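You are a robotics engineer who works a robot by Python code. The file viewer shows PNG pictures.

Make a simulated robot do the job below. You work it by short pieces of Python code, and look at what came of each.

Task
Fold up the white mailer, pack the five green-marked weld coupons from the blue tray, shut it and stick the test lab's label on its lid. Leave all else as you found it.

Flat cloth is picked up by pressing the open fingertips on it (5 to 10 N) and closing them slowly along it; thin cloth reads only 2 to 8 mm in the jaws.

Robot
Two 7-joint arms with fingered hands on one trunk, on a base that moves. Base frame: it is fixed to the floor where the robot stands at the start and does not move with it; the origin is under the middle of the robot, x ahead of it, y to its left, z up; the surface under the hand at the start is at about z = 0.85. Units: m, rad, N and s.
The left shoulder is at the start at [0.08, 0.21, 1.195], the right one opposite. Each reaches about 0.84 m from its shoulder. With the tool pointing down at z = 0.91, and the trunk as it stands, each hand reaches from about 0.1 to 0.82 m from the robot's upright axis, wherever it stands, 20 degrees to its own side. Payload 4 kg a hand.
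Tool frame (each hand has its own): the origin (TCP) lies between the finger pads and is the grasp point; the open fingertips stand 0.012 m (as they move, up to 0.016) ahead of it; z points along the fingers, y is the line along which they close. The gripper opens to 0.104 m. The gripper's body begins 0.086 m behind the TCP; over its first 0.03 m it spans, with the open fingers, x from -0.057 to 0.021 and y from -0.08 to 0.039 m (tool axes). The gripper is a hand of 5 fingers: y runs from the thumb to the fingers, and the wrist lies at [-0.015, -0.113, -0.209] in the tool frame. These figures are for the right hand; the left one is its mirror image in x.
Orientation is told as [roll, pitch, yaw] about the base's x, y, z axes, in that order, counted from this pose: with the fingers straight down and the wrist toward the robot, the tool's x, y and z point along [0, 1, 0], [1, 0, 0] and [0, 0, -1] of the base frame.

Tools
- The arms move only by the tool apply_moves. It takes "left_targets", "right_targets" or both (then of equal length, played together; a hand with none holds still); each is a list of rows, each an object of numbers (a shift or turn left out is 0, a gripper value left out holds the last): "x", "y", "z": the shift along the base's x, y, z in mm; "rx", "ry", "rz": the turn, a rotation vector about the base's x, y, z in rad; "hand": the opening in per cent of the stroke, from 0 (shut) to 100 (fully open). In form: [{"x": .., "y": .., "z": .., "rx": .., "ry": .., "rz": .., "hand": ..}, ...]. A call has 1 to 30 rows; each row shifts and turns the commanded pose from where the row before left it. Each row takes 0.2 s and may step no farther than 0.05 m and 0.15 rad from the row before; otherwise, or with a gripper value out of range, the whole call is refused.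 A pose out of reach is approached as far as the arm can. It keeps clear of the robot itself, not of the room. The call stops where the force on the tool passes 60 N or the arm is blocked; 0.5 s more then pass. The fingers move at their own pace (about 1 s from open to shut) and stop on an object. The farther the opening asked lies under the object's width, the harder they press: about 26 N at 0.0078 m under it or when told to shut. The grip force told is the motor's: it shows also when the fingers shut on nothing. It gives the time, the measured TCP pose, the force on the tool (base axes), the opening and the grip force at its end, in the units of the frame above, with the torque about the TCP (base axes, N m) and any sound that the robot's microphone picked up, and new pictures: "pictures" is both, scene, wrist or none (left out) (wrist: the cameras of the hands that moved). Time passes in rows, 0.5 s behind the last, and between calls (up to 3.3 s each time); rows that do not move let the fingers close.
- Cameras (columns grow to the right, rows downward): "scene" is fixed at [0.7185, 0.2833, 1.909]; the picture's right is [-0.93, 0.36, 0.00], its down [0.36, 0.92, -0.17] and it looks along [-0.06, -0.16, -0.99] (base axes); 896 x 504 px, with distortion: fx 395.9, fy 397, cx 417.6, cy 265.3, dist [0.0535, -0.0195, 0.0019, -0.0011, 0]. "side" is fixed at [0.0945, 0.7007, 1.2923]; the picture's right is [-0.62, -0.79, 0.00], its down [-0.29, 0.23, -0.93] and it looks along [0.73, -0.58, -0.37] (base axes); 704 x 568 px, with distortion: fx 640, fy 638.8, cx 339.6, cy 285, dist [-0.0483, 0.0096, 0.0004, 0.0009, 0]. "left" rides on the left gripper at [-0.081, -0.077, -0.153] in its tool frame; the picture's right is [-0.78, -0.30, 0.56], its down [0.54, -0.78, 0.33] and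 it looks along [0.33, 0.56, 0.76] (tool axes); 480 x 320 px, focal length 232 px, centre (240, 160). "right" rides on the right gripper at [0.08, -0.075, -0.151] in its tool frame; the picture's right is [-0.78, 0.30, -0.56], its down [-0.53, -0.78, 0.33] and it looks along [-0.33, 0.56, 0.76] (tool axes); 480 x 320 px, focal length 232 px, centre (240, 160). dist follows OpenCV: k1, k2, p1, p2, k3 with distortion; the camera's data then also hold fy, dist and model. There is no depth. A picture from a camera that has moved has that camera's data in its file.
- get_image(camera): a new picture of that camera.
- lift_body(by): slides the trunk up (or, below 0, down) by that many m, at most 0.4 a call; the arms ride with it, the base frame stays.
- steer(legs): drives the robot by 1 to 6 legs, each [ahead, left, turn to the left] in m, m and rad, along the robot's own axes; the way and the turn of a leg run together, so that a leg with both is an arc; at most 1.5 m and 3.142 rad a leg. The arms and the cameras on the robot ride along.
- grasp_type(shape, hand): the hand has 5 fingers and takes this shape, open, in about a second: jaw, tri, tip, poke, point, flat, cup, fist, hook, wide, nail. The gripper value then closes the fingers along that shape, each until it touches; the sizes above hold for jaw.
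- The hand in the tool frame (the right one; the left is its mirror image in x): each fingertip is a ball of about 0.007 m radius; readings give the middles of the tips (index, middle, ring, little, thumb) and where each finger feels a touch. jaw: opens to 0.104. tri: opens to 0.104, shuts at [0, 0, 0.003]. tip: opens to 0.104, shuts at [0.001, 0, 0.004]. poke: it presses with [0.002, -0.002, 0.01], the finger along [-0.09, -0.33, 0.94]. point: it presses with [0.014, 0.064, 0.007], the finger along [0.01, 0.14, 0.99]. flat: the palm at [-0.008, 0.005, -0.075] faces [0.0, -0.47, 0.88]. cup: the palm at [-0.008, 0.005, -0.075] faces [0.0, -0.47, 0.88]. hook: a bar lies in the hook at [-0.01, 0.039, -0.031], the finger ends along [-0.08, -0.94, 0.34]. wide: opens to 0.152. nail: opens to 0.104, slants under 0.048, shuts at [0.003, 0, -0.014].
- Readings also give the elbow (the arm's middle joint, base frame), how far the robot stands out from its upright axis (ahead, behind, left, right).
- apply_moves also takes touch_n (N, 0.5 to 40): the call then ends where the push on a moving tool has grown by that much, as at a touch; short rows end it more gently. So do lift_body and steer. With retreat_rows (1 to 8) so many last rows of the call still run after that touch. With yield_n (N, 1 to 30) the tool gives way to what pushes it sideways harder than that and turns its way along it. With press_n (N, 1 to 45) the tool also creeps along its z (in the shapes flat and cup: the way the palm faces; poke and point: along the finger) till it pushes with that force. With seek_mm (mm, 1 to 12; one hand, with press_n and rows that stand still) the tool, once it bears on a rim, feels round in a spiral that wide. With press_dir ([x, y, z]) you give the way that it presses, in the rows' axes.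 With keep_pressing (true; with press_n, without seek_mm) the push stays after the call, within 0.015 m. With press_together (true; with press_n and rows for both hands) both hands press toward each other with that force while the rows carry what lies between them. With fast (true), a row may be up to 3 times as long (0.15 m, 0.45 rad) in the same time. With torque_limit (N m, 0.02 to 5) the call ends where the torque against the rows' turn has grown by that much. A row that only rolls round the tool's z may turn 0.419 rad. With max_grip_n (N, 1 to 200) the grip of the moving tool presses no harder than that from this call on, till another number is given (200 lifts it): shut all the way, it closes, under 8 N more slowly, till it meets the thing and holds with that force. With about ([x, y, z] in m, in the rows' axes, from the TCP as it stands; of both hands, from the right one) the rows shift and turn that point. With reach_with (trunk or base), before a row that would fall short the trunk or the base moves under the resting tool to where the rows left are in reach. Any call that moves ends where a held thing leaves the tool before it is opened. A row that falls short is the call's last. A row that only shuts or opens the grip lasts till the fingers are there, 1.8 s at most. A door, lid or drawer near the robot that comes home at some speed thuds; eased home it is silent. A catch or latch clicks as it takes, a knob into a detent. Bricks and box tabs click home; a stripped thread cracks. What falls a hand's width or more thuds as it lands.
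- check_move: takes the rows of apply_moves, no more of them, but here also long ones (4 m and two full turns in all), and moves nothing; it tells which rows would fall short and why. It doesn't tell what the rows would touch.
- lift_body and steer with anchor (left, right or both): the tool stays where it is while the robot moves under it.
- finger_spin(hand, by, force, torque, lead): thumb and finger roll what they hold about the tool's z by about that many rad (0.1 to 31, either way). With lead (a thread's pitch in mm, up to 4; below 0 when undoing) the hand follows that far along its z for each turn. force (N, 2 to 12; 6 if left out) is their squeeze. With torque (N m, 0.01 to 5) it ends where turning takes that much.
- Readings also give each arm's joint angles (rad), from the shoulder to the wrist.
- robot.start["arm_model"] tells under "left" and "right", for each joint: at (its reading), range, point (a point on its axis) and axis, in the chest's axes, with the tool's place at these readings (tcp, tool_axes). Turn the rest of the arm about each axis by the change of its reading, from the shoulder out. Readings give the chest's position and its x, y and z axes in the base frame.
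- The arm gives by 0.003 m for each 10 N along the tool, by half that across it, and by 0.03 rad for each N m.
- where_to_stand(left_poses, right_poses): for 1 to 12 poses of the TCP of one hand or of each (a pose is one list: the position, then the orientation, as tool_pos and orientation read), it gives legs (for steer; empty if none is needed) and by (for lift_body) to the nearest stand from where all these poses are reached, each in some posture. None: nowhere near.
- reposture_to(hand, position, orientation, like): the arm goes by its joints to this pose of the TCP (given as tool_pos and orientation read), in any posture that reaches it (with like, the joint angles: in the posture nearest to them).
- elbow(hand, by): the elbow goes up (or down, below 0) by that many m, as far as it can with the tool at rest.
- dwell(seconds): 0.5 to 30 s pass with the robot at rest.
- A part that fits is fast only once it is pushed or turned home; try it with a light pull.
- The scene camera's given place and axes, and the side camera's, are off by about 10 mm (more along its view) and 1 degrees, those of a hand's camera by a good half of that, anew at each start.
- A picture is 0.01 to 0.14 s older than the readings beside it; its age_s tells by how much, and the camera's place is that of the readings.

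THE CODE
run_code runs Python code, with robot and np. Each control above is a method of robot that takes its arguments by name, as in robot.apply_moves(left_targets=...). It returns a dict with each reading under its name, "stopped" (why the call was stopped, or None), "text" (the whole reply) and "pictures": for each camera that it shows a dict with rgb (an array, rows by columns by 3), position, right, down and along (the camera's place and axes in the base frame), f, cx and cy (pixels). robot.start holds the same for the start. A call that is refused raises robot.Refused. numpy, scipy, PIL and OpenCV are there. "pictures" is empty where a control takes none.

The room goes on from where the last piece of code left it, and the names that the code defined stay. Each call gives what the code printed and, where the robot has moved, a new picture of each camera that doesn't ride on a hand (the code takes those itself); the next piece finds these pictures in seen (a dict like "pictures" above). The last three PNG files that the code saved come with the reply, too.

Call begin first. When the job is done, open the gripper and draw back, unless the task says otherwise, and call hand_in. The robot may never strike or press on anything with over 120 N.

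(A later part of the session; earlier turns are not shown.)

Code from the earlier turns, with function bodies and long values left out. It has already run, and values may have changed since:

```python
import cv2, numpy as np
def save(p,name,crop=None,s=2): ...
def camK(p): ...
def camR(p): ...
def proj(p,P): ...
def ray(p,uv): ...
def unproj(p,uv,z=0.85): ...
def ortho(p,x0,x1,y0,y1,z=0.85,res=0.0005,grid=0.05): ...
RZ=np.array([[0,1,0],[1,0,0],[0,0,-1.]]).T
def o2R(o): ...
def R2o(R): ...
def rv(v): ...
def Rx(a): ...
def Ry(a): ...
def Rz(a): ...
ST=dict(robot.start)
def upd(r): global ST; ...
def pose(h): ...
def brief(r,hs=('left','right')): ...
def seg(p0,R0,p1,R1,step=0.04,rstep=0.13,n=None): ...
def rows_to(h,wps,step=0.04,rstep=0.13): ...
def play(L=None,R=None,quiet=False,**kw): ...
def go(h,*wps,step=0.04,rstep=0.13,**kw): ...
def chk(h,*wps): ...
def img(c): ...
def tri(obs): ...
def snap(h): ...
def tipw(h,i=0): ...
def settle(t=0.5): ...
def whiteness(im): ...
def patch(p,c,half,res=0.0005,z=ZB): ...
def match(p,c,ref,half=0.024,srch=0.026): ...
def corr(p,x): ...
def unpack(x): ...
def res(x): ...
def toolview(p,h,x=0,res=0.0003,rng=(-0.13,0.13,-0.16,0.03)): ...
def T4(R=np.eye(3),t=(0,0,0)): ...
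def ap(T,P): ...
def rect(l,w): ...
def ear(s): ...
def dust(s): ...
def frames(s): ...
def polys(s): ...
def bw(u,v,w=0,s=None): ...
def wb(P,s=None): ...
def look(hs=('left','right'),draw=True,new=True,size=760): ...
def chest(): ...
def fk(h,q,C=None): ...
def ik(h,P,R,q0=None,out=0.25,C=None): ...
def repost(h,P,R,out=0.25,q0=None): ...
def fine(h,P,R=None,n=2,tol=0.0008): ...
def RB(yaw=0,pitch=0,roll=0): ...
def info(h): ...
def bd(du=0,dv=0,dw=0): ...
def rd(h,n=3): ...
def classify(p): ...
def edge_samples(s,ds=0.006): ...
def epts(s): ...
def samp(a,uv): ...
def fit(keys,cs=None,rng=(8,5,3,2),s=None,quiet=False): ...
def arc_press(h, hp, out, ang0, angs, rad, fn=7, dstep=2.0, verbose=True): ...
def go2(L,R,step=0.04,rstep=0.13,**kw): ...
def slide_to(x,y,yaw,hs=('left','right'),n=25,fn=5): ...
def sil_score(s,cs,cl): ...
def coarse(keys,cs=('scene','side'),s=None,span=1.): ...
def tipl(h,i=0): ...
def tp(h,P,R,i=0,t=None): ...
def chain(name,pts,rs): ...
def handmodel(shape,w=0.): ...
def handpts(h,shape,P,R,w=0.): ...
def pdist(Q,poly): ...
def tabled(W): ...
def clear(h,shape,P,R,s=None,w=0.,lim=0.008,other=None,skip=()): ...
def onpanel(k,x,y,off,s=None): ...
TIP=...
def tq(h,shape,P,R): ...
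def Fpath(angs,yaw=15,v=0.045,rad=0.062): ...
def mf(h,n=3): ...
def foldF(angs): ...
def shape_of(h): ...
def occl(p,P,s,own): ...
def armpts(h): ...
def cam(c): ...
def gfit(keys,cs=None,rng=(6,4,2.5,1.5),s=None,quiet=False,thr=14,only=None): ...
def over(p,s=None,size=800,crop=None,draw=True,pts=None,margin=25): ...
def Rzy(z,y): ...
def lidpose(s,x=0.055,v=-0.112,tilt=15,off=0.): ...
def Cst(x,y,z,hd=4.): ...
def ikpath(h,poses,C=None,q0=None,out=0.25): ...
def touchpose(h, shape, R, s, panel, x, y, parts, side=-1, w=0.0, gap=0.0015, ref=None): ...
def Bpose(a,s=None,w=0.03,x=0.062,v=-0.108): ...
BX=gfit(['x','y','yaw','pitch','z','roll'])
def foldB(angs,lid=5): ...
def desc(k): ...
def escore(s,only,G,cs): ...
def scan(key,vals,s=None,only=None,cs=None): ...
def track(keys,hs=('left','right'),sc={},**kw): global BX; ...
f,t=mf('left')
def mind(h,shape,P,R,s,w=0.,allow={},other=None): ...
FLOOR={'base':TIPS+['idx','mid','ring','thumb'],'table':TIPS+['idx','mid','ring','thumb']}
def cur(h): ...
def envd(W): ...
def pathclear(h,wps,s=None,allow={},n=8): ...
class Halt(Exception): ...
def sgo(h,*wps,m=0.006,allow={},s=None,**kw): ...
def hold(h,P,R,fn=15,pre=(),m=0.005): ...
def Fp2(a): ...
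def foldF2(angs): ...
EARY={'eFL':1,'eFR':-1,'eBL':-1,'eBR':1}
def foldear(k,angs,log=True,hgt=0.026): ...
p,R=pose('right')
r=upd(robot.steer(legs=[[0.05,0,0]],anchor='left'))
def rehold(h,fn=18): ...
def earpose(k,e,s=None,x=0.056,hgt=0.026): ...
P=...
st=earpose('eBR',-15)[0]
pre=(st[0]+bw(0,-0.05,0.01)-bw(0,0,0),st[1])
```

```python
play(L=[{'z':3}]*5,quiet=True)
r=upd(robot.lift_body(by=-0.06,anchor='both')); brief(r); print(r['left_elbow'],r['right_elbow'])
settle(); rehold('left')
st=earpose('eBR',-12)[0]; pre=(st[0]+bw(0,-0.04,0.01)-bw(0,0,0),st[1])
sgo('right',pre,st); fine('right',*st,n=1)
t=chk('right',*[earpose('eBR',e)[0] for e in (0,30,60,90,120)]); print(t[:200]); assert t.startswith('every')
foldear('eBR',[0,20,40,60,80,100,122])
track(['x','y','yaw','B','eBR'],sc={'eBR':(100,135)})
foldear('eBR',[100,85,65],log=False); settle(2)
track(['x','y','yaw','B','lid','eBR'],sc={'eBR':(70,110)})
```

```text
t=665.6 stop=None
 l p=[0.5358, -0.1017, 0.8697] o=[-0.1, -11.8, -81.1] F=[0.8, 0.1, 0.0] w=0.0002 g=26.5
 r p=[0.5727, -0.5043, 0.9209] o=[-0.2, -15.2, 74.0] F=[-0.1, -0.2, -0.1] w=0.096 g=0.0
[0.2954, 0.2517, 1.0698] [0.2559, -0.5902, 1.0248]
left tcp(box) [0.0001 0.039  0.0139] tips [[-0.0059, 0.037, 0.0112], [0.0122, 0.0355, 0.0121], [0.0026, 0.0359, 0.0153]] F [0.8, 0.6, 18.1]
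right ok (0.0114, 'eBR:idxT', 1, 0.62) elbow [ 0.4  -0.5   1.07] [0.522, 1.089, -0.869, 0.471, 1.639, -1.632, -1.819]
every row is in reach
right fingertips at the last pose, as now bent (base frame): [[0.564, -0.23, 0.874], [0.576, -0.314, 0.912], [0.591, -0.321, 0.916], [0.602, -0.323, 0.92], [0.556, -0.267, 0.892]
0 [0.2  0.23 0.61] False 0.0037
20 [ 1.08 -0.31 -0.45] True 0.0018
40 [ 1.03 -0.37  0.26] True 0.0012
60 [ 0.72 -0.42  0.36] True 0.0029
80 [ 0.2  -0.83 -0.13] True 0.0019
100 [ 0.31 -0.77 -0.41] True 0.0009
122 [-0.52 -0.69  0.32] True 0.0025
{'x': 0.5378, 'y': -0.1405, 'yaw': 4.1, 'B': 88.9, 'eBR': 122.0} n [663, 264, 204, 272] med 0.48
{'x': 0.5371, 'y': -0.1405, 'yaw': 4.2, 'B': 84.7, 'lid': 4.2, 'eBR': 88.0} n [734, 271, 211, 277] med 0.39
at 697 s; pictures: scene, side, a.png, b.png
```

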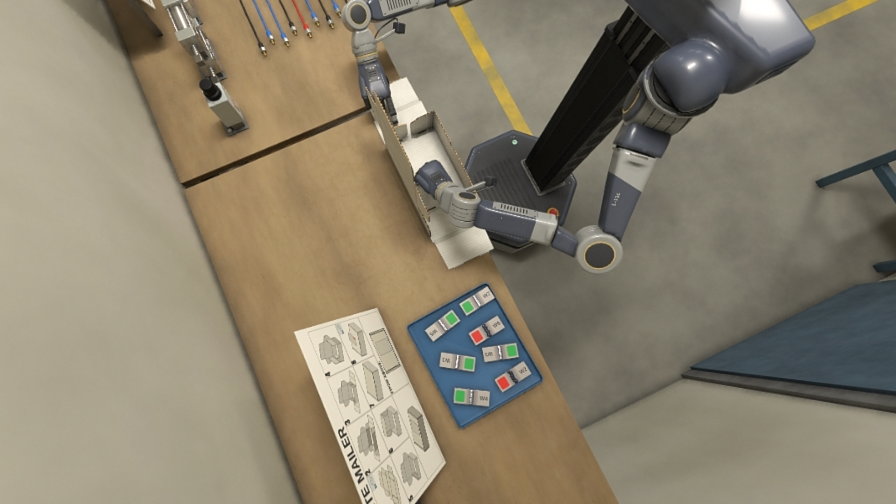

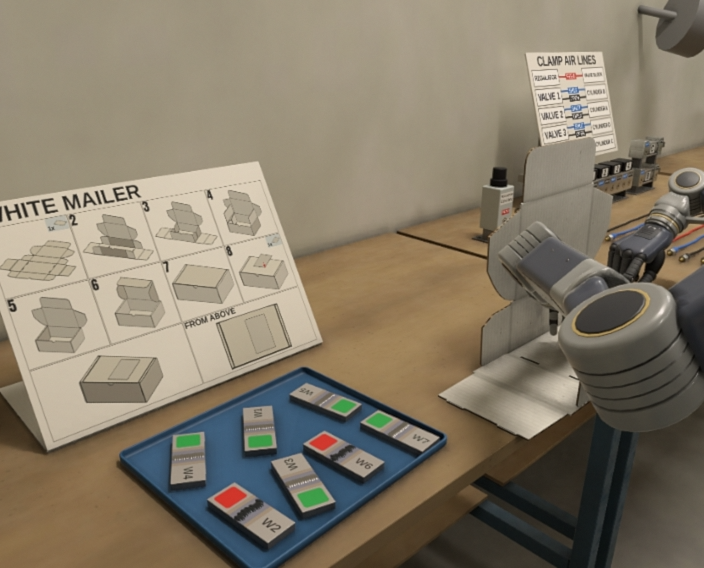

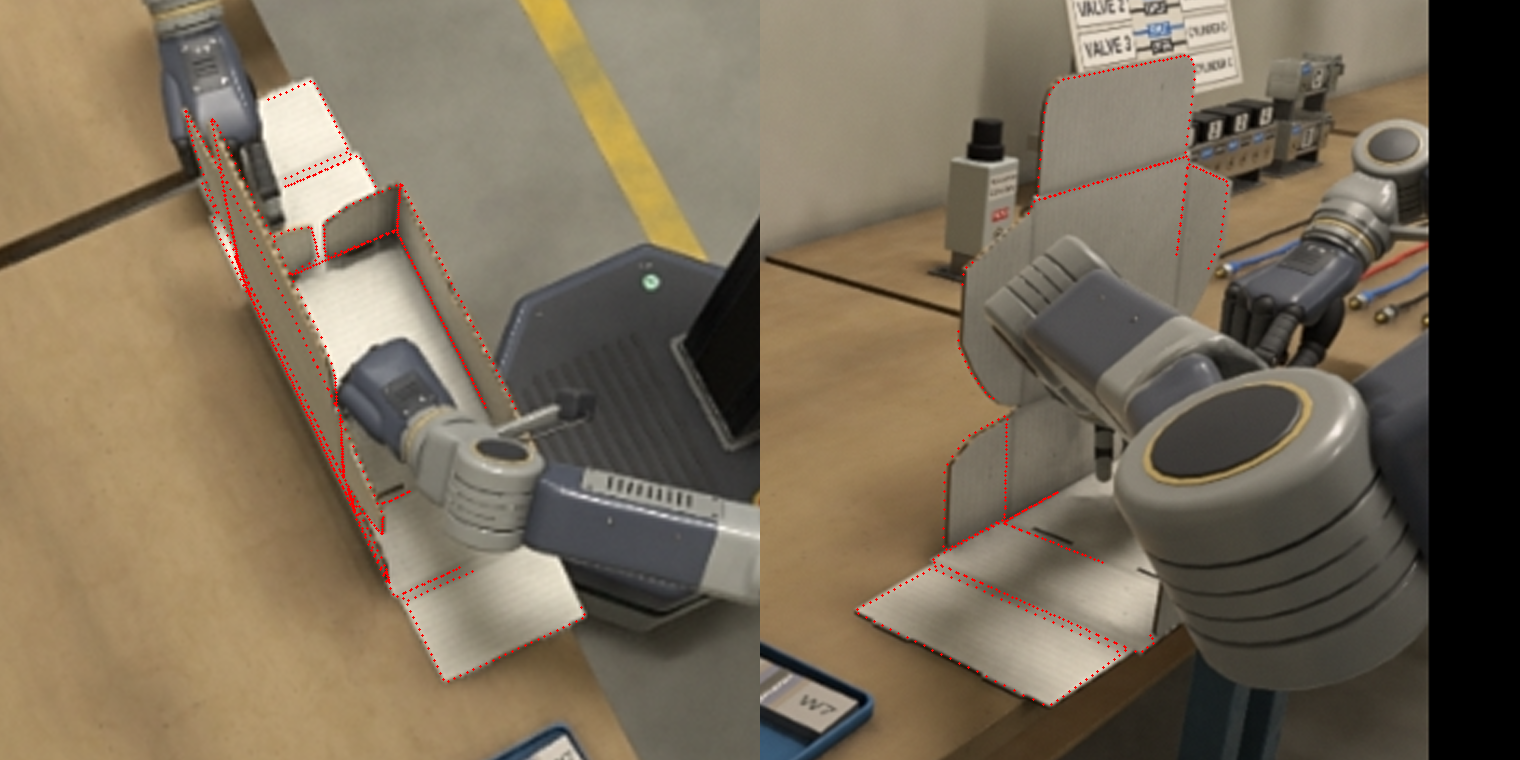

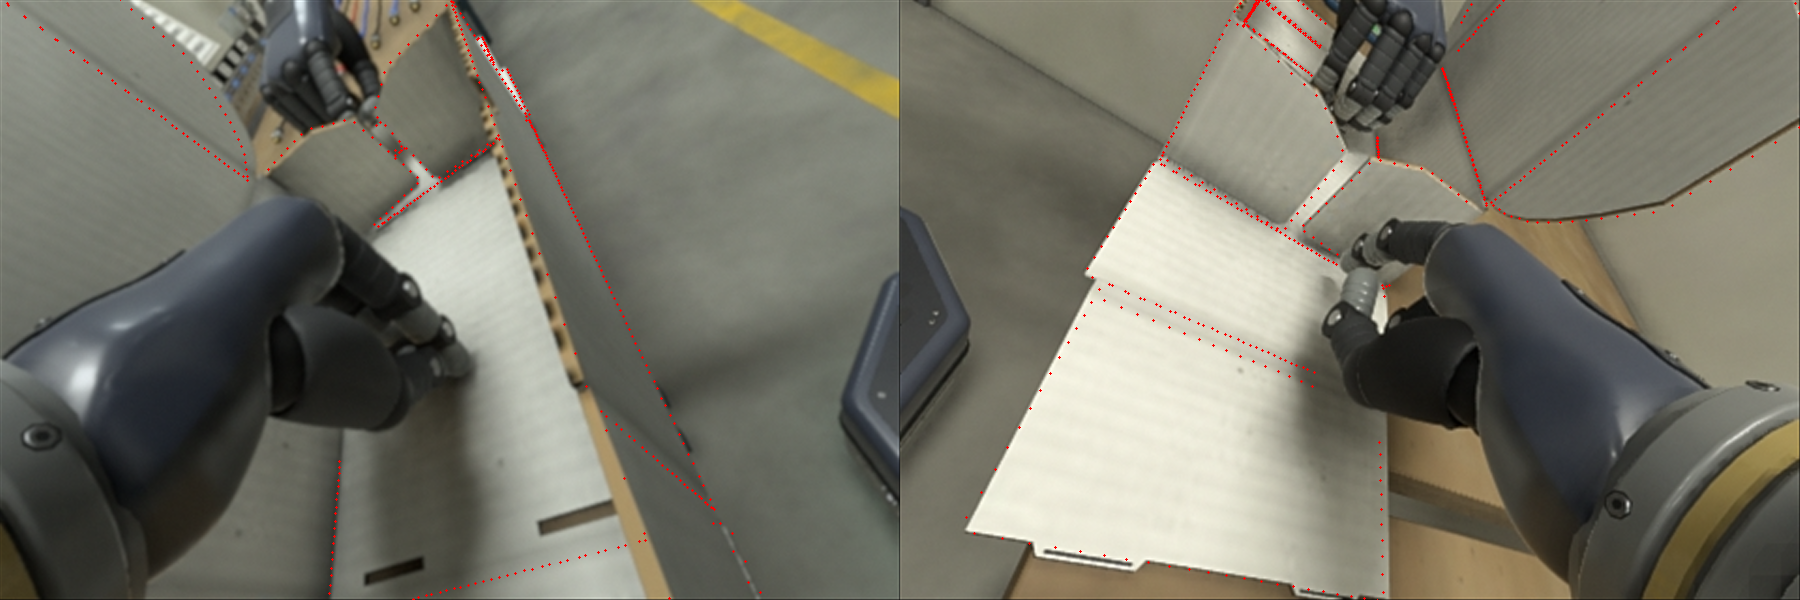

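```python
BX.update(B=88.,lid=0.)
p,R=pose('right'); sgo('right',(p+bw(-0.01,-0.07,0.02)-bw(0,0,0),),(p+bw(-0.05,-0.08,0.13)-bw(0,0,0),RB(80,-5)))
play(L=[{'z':5}]*3,quiet=True); p,R=pose('left')
sgo('left',(p+[0,0,0.11],),(bw(-0.06,0.30,0.13),RB(-60,-12)),allow=FLOOR)
upd(robot.grasp_type(shape='point',hand='left'))
upd(robot.grasp_type(shape='jaw',hand='right')); play(R=[{'hand':50}]*2,quiet=True); play(R=[{'hand':0}]*2,quiet=True); settle(); print(ST['right_fingertips'])
track(['x','y','yaw','B','lid','eBR','eFR','F'])
HR=(bw(-0.008,-0.015,0.013),RB(80,-3)); print(clear('right','jaw',*HR,lim=0.025))
```

```text
right ok (0.0213, 'R:idxT', 0, 0.12) elbow [ 0.28 -0.59  1.05] [1.107, 0.979, -0.927, 1.496, 1.583, -1.806, -1.134]
left ok (0.0202, 'lid:palm', 0, 0.12) elbow [0.08 0.32 1.11] [1.646, 1.189, -1.466, 1.784, 1.92, -1.25, -1.016]
[[0.007, 0.0032, 0.0043], [-0.0096, 0.0031, 0.004], [-0.0276, 0.0046, 0.001], [-0.0415, 0.0059, -0.0118], [-0.0008, -0.0009, 0.0007]]
{'x': 0.5356, 'y': -0.1414, 'yaw': 4.4, 'B': 85.0, 'lid': 3.2, 'eBR': 87.6, 'eFR': 86.7, 'F': 91.8} n [859, 253, 457, 648] med 0.41
base:idxT-0,midT-0,thumbT+1 table:idxT+2,midT+2,thumbT+4
at 710 s; pictures: scene, side, a.png, b.png
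```

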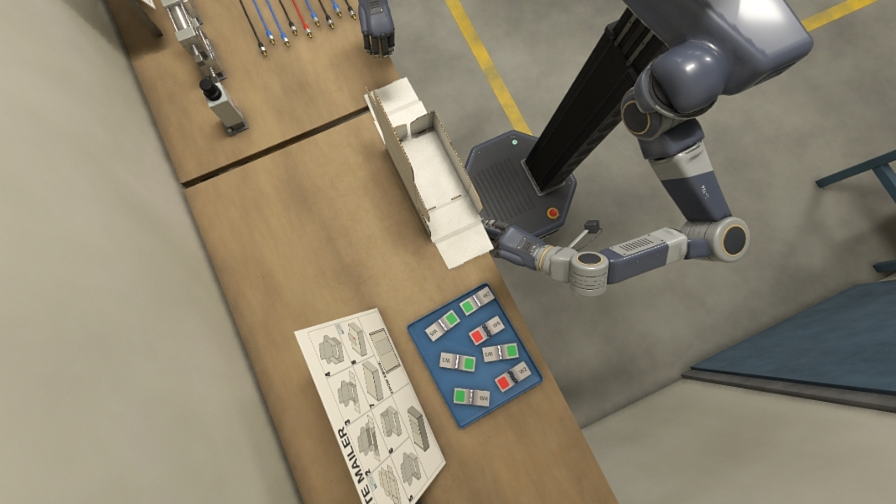

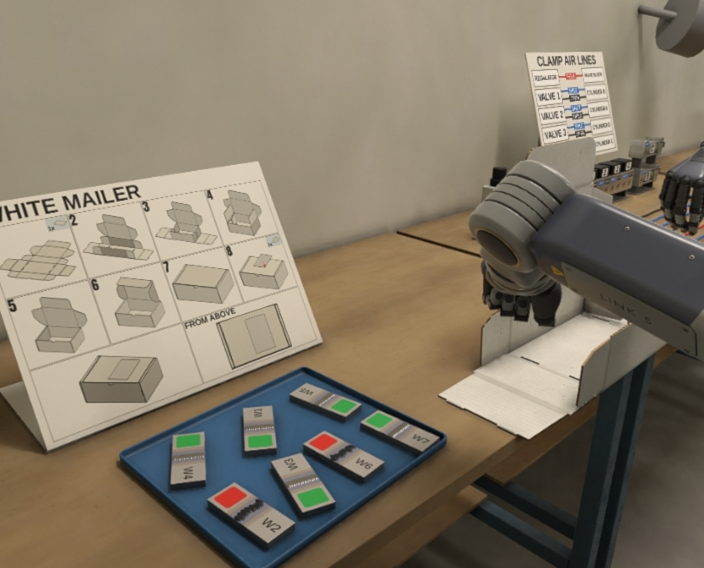

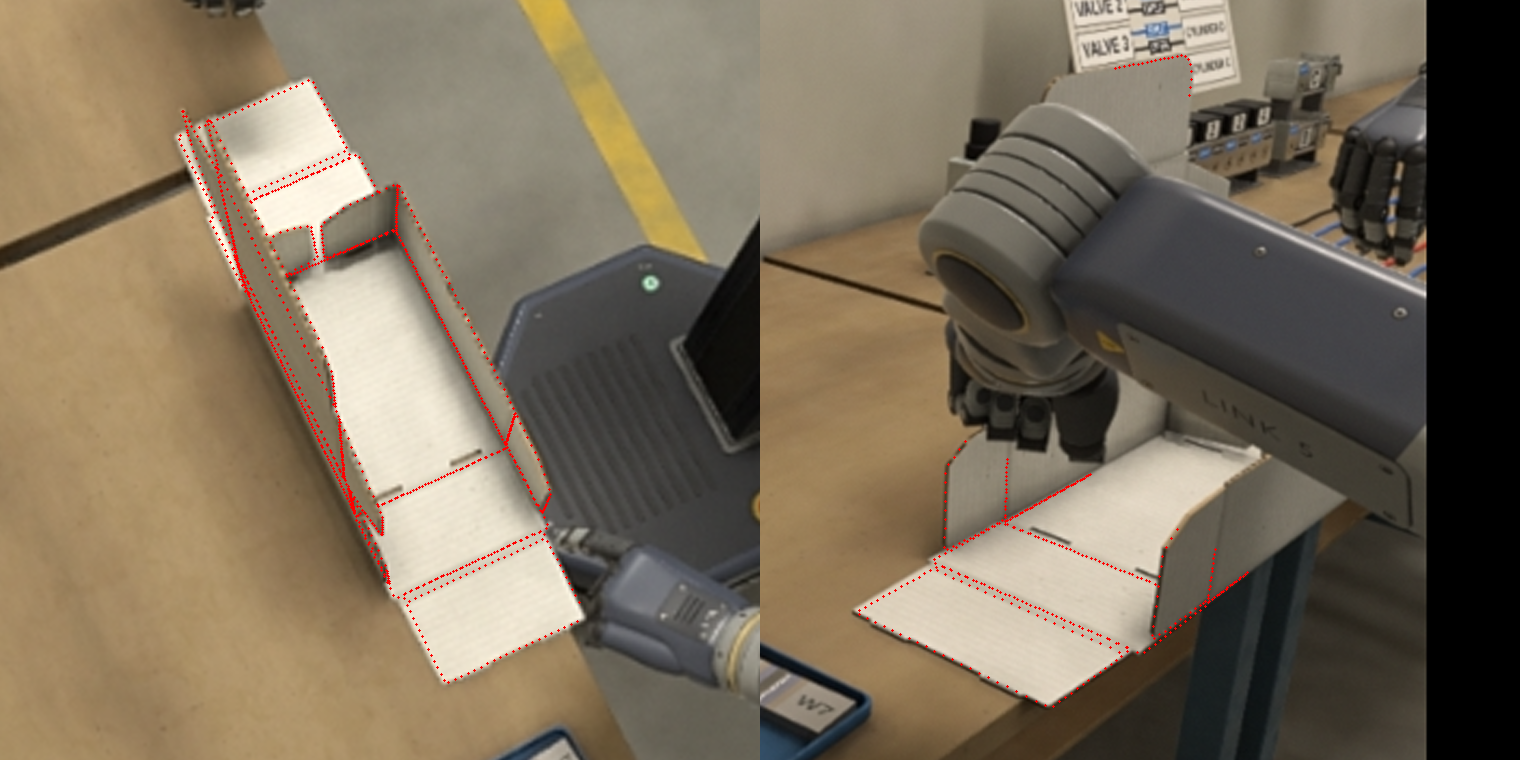

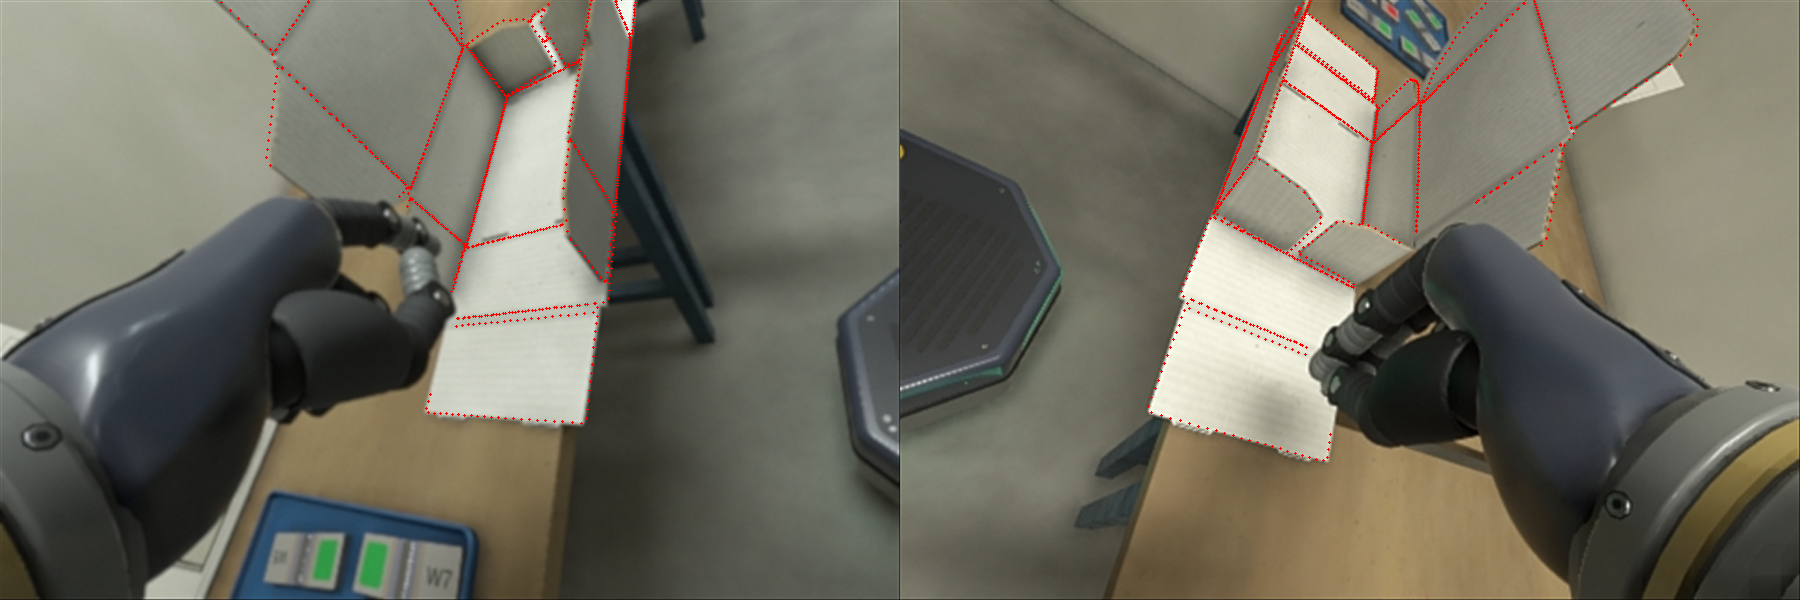

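```python
BX.update(B=86.,lid=2.)
hold('right',*HR,fn=18,pre=[(bw(-0.02,-0.2,0.13),HR[1]),(HR[0]+[0,0,0.11],HR[1])])
st=earpose('eBL',-12)[0]; pre=(st[0]+bw(0,0.04,0.02)-bw(0,0,0),st[1])
sgo('left',(bw(0.02,0.33,0.09),RB(-75,-15)),pre,st); fine('left',*st,n=1)
t=chk('left',*[earpose('eBL',e)[0] for e in (0,30,60,90,120)]); print(t[:200]); assert t.startswith('every')
foldear('eBL',[0,20,40,60,80,100,123])
track(['x','y','yaw','B','eBL'],sc={'eBL':(100,135)})
foldear('eBL',[100,85,65],log=False); settle(2)
track(['x','y','yaw','B','lid','eBL'],sc={'eBL':(70,110)})
```

```text
right ok (0.0304, 'lid:palm', 2, 1.0) elbow [ 0.33 -0.49  1.  ] [0.599, 0.745, -1.203, 1.573, 1.161, -1.283, -0.719]
right tcp(box) [-0.0079 -0.0123  0.0145] tips [[-0.0141, -0.0076, 0.0104], [0.0024, -0.0119, 0.0115], [-0.0073, -0.0133, 0.0138]] F [-0.3, 0.3, 18.3]
left ok (0.0103, 'eBL:idx', 2, 0.88) elbow [0.35 0.23 1.1 ] [0.602, 1.175, -1.361, 0.51, 2.1, -1.513, -1.836]
every row is in reach
left fingertips at the last pose, as now bent (base frame): [[0.552, -0.046, 0.882], [0.552, 0.039, 0.919], [0.566, 0.047, 0.924], [0.577, 0.052, 0.928], [0.538, -0.012, 0.9]]
0 [ 0.59 -0.19 -0.05] False 0.0025
20 [0.9  0.55 0.48] True 0.0032
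40 [ 0.74  0.77 -0.12] True 0.0023
60 [0.41 0.89 0.2 ] True 0.0024
80 [0.08 0.51 0.08] True 0.0019
100 [0.28 0.89 0.17] True 0.0016
123 [-0.28  1.03  0.18] True 0.0018
{'x': 0.5373, 'y': -0.1417, 'yaw': 4.4, 'B': 87.2, 'eBL': 123.7} n [604, 194, 107, 255] med 0.5
{'x': 0.537, 'y': -0.1423, 'yaw': 4.5, 'B': 86.3, 'lid': 2.8, 'eBL': 85.2} n [654, 153, 278, 279] med 0.47
at 745 s; pictures: scene, side, a.png, b.png
```

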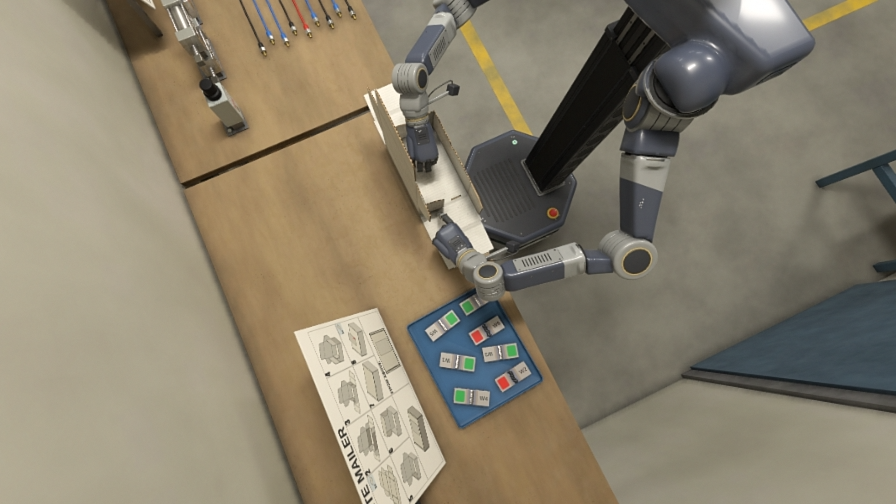

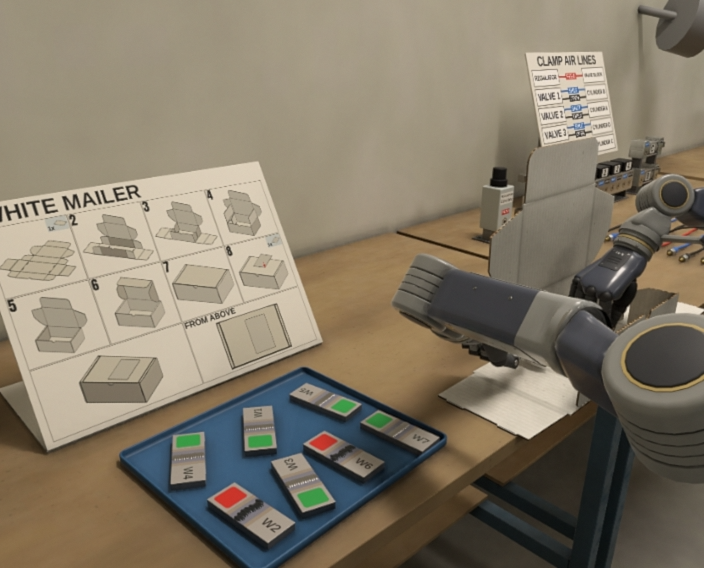

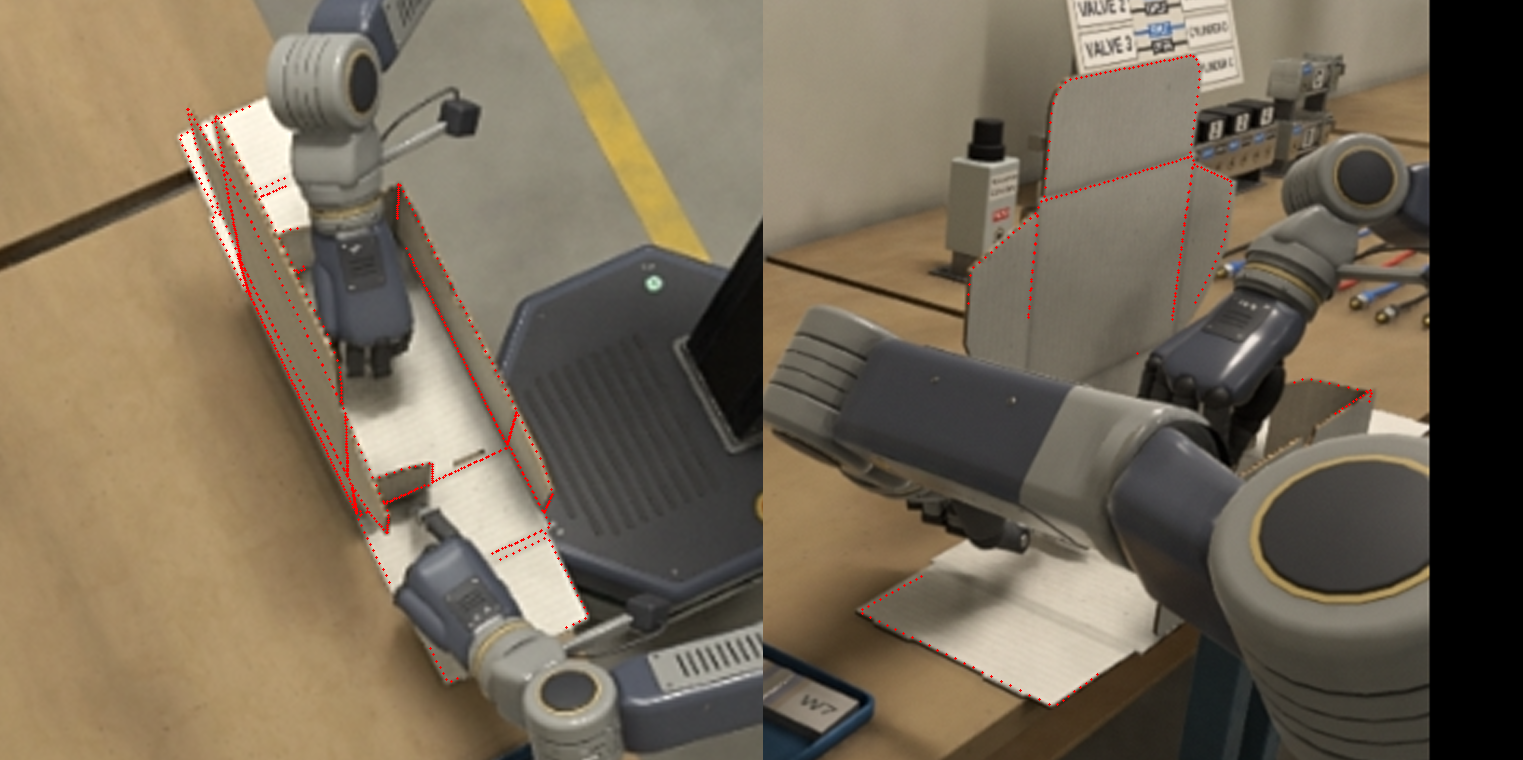

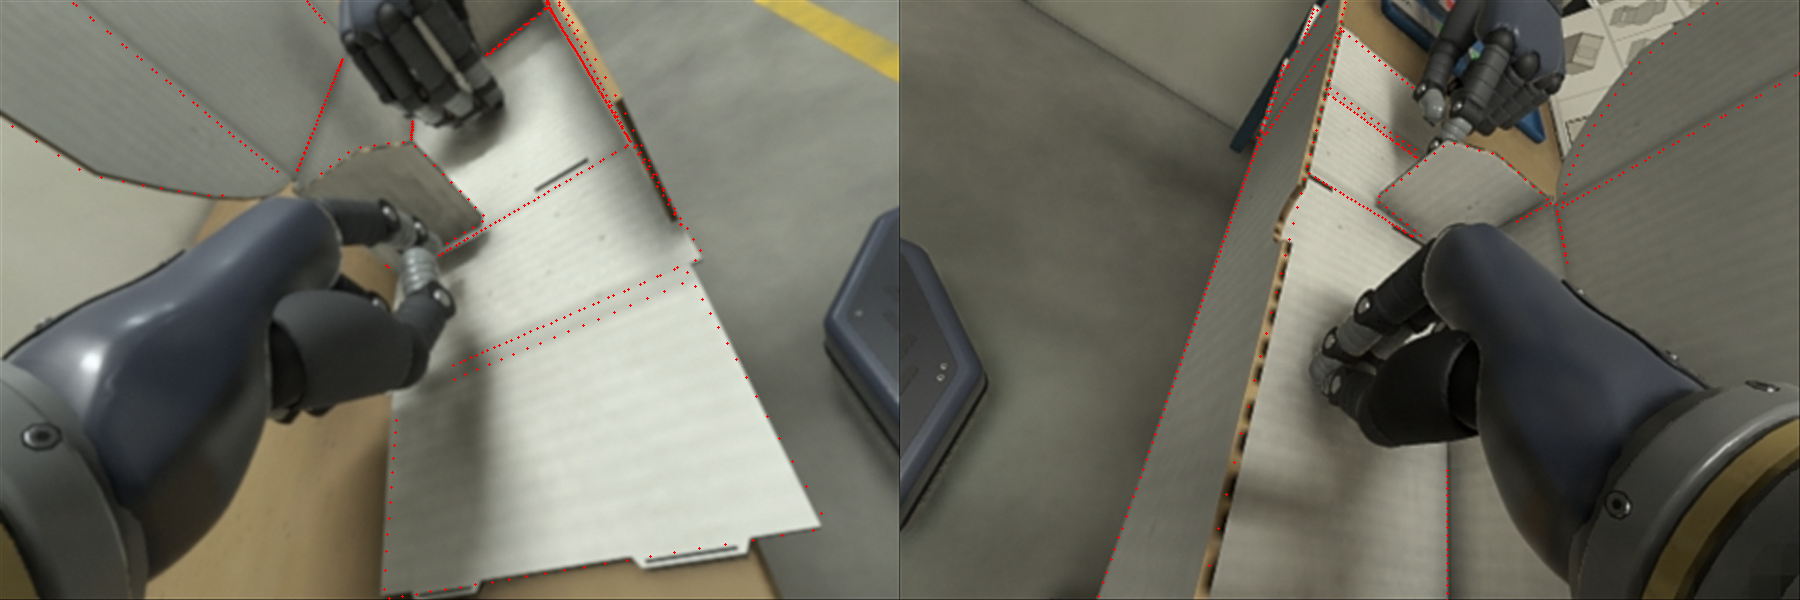

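```python
foldear('eBL',[85,105,126],log=False); foldear('eBL',[100,85,65],log=False); settle(1)
track(['x','y','yaw','eBL'],sc={'eBL':(70,110)})
def earpose(k,e,s=None,x=0.056,hgt=0.026):
    s=dict(s or BX,**{k:e}); 
    h='right' if k[2]=='R' else 'left'; sg=1 if h=='right' else -1
    if k[1]=='F': yaw=np.interp(e,[0,60,130],[48,52,68]); pt=-12
    else: yaw=np.interp(e,[0,45,90,130],[92,85,78,78]); pt=-15
    return tq(h,'point',onpanel(k,x,EARY[k]*hgt,-0.0085,s),RB(sg*yaw,pt)),s
for e in (-15,0,20,45,70,90,110,125):
    P,s=earpose('eFL',e); s['eFL']=max(e,0); print(e,clear('left','point',*P,s=s,other=cur('right'),lim=0.012))
st=earpose('eFL',-15)[0]
sgo('left',(pose('left')[0]+bw(0,0.09,0.01)-bw(0,0,0),),(st[0]+bw(0,0.06,0.01)-bw(0,0,0),st[1]),st); fine('left',*st,n=1)
t=chk('left',*[earpose('eFL',e)[0] for e in (0,30,60,90,120)]); print(t[:200]); assert t.startswith('every')
foldear('eFL',[0,20,40,60,80,100,125])
track(['x','y','yaw','F','eFL'],sc={'eFL':(100,135)})
foldear('eFL',[100,85,65],log=False); settle(2)
track(['x','y','yaw','F','eFL','eBL'],sc={'eFL':(70,110)})
```

```text
{'x': 0.5372, 'y': -0.1419, 'yaw': 4.4, 'eBL': 89.7} n [681, 127, 278, 300] med 0.52
-15 
0 eFL:idxT+1,idx+5
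20 eFL:idxT+1,idx+7
45 eFL:idxT+1,idx+8
70 eFL:idxT+0,idx+8
90 eFL:idxT+0,idx+7
110 eFL:idxT+1,idx+6
125 eFL:idxT+1,idx+5
left ok (0.0142, 'eFL:idxT', 2, 0.88) elbow [0.09 0.34 1.21] [1.621, 1.48, -2.358, 2.066, 1.908, -0.169, -0.977]
every row is in reach
left fingertips at the last pose, as now bent (base frame): [[0.509, -0.05, 0.876], [0.492, 0.031, 0.917], [0.504, 0.042, 0.923], [0.514, 0.049, 0.926], [0.489, -0.02, 0.896]]
0 [-0.39 -0.19  0.24] False 0.0024
20 [-1.37 -0.19 -0.19] True 0.0018
40 [-0.57  0.52  0.26] True 0.0015
60 [-0.34  0.8  -0.1 ] True 0.0021
80 [0.22 0.6  0.16] True 0.0027
100 [-0.18  0.56  0.1 ] True 0.0014
125 [ 0.49  0.87 -0.05] True 0.0012
{'x': 0.5371, 'y': -0.1408, 'yaw': 4.4, 'F': 89.7, 'eFL': 124.5} n [645, 237, 163, 269] med 0.5
{'x': 0.5376, 'y': -0.1414, 'yaw': 4.4, 'F': 89.4, 'eFL': 85.9, 'eBL': 90.4} n [703, 229, 176, 292] med 0.47
at 778 s; pictures: scene, side, a.png, b.png
```

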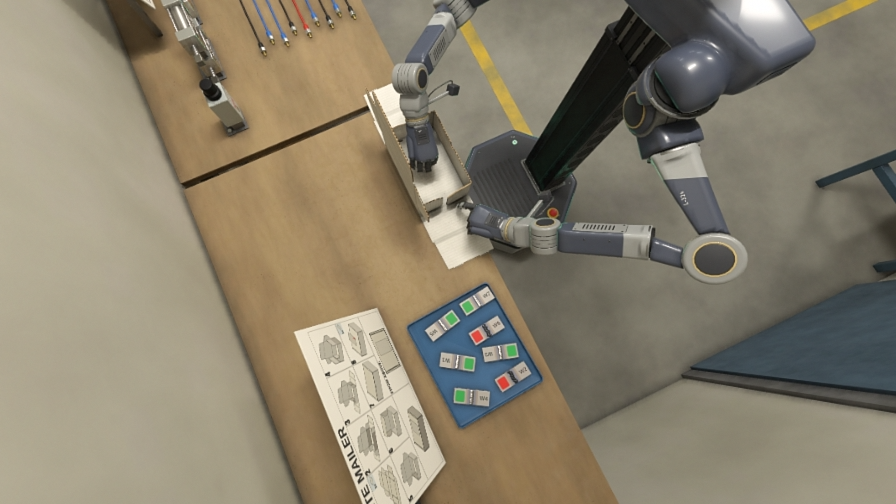

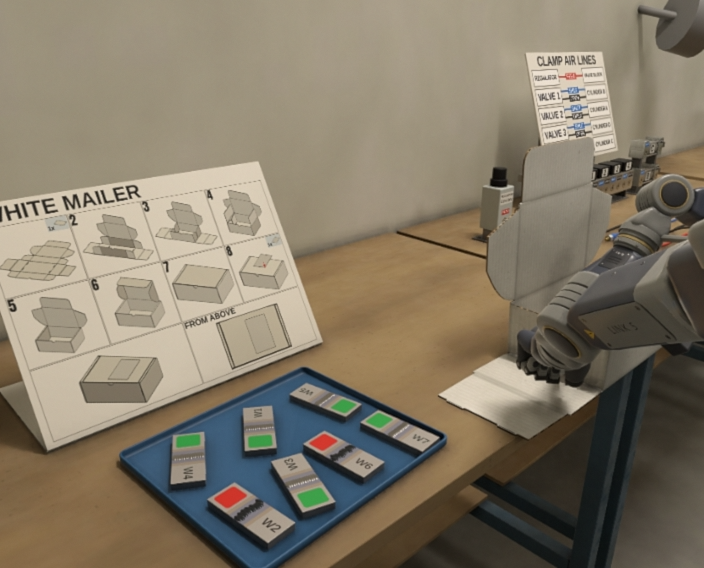

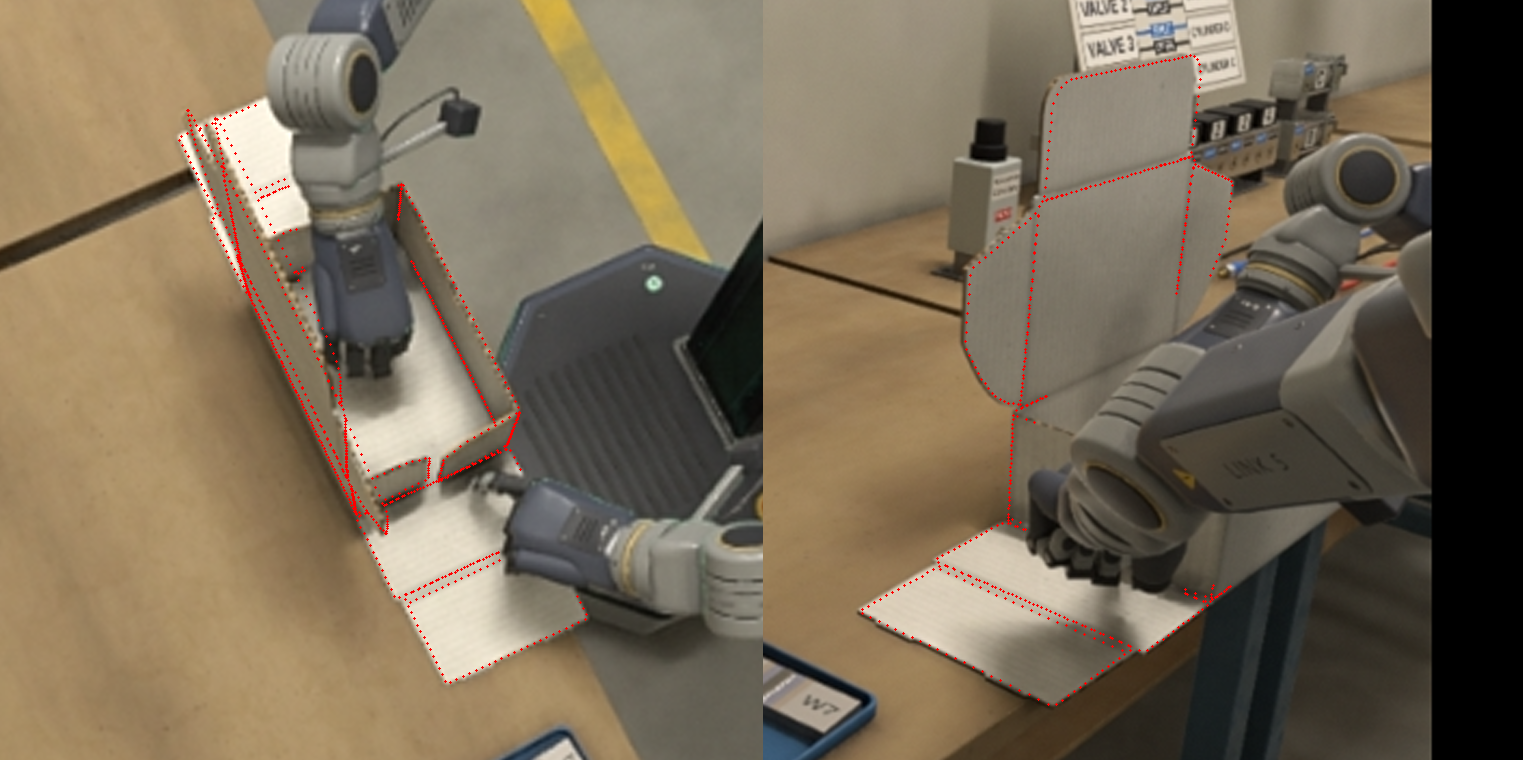

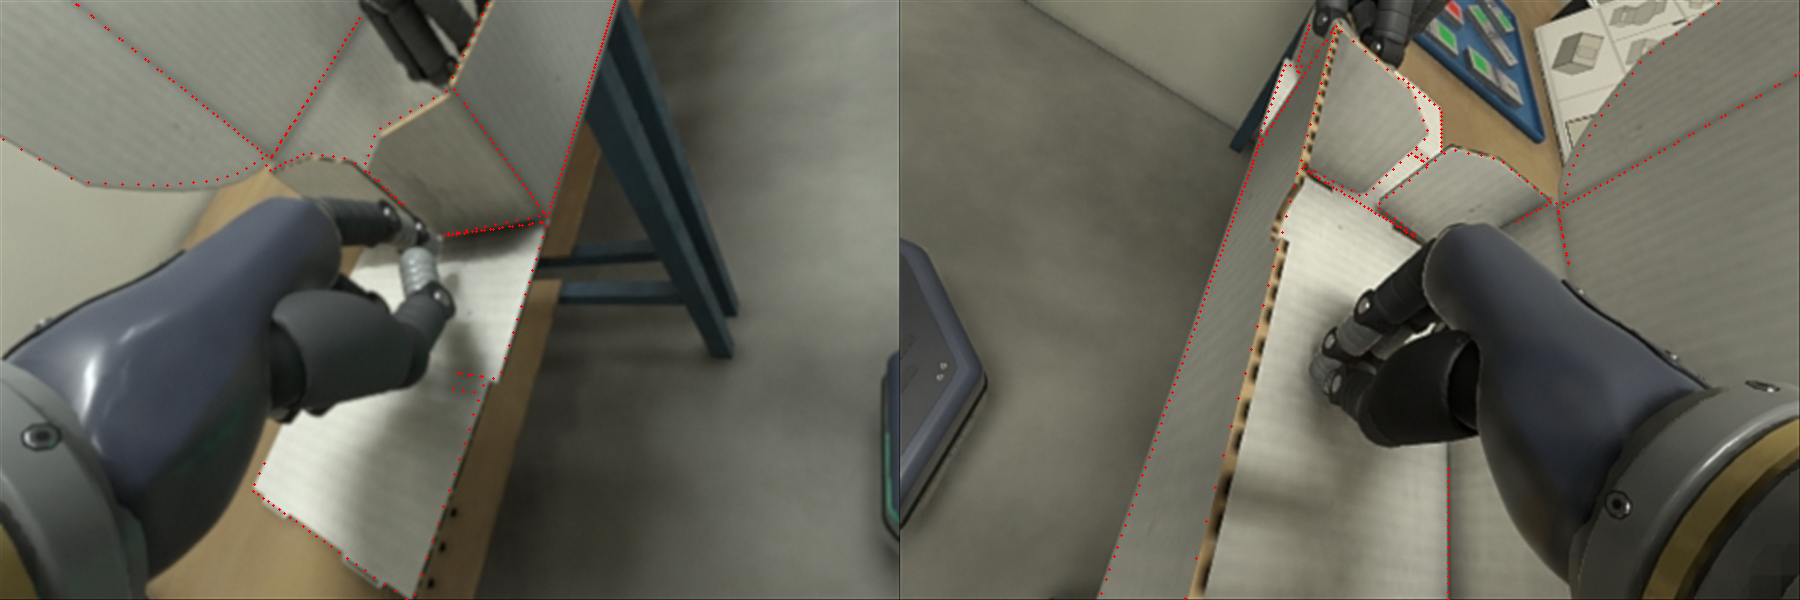

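```python
foldear('eFL',[85,105,126],log=False); foldear('eFL',[100,85,65],log=False); settle(1)
track(['x','y','yaw','eFL'],sc={'eFL':(70,110)})
sgo('left',(pose('left')[0]+bw(-0.02,0.05,0.03)-bw(0,0,0),),(bw(-0.14,0.30,0.12),RB(-50,-20)))
play(R=[{'z':4}]*4,quiet=True); settle()
HR=(bw(-0.008,-0.055,0.013),RB(80,0)); print(clear('right','jaw',*HR,lim=0.025))
sgo('right',(HR[0]+[0,0,0.014],HR[1]),allow=FLOOR)
r=upd(robot.steer(legs=[[-0.10,0,0]],anchor='right')); brief(r); print(r['robot x, y, heading'],r['left_joint angles'],r['right_joint angles'])
upd(robot.grasp_type(shape='flat',hand='left')); settle(); print(ST['left_fingertips'])
def ysgn(k): return -1 if k[-1]=='L' else 1
def liftpose(side,a,s=None,uu=-0.0645):
    s=dict(s or BX,**{side:a}); h='left' if side=='L' else 'right'; sg=1 if side=='R' else -1
    R=Rz(BX['yaw'])@Rx(-sg*np.interp(a,[0,70],[0,40]))@Rz(sg*20)@Ry(-30)@RZ
    return tq(h,'flat',onpanel(side,0.066,-sg*-uu*(-1),-0.0085,s),R),s
for a in (-20,0,15,30,50,70):
    P,s=liftpose('L',a); s['L']=max(a,0); print(a,np.round(wb(P[0]+P[1]@(TIP['flat']*[-1,1,1])),3),clear('left','flat',*P,s=s,other=cur('right'),lim=0.012),np.round(ik('left',*P,q0=ST['left_joint angles'])[0],2))
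```

```text
{'x': 0.5376, 'y': -0.1417, 'yaw': 4.4, 'eFL': 89.2} n [701, 234, 188, 287] med 0.5
left ok (0.0195, 'L:idxT', 0, 0.12) elbow [0.12 0.1  0.93] [1.662, 0.276, -0.689, 2.035, 1.384, -2.016, -1.044]
base:idxT-1,midT-1,thumbT+1 eFR:thumb+23 table:idxT+2,midT+2,thumbT+4
right ok (0.0236, 'eFR:thumb', 0, 1.0) elbow [ 0.33 -0.5   1.  ] [0.665, 0.754, -1.19, 1.578, 1.159, -1.36, -0.764]
t=797.6 stop=None
 l p=[0.2769, 0.138, 0.9692] o=[0.2, -19.6, -45.4] F=[0.1, 0.1, 0.8] w=0.0959 g=0.0
 r p=[0.5395, -0.1969, 0.8788] o=[-0.1, 0.1, 84.1] F=[0.3, -0.3, 0.5] w=0.0 g=26.0
[-0.0249, -0.1782, 0.07] [1.665, 0.276, -0.689, 2.037, 1.386, -2.018, -1.044] [0.405, 0.967, -1.047, 1.108, 1.314, -1.29, -0.958]
[[-0.0123, 0.096, -0.0253], [0.0115, 0.1057, -0.0193], [0.0341, 0.0984, -0.0245], [0.0538, 0.0763, -0.0356], [-0.0412, 0.0559, -0.0469]]
-20 [ 0.064  0.175 -0.029] L:palm+2,idx+5,mid+7 sL:palm+1,mid+5,idx+7 iL:palm+0,mid+5,ring+6 table:idxT-42,idx-39,thumbT-37 [ 1.59  0.19 -1.61  1.34  1.26 -0.39 -1.18]
0 [ 0.064  0.181 -0.007] L:idx-9,mid-9,palm-6 sL:palm-9,mid-6,idx-5 iL:palm-14,ring-9,lit-9 table:idxT-20,thumb-18,idx-17 [ 1.6   0.07 -1.43  1.42  1.1  -0.56 -1.17]
15 [0.065 0.181 0.01 ] L:idx-10,mid-9,palm-7 sL:palm-11,mid-8,idx-7 iL:palm-16,ring-10,lit-8 table:idxT-5,thumb-2,thumbT-2 [ 1.57  0.02 -1.38  1.53  0.81 -0.61 -1.06]
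30 [0.064 0.177 0.027] L:idx-10,palm-8,mid-8 sL:palm-12,mid-9,idx-9 iL:palm-14,mid-10,idx-5 table:idxT+9,thumbT+11 [ 1.58  0.02 -1.44  1.63  0.54 -0.64 -0.91]
50 [0.064 0.164 0.047] L:idx-9,palm-8,thumbT-7 sL:palm-12,idx-10,mid-6 iL:palm-11,idx-7,mid-6 [ 1.43  0.11 -1.47  1.74  0.16 -0.69 -0.6 ]
70 [0.064 0.146 0.061] eFL:thumbT+3 eBL:thumbT+10 L:thumbT-8,idx-7,thumb-6 sL:palm-9,idx-7,mid-3 iL:palm-8,idx-6,mid-3 [ 1.16  0.17 -1.38  1.79 -0.16 -0.83 -0.4 ]
at 799 s; pictures: scene, side, a.png, b.png
```

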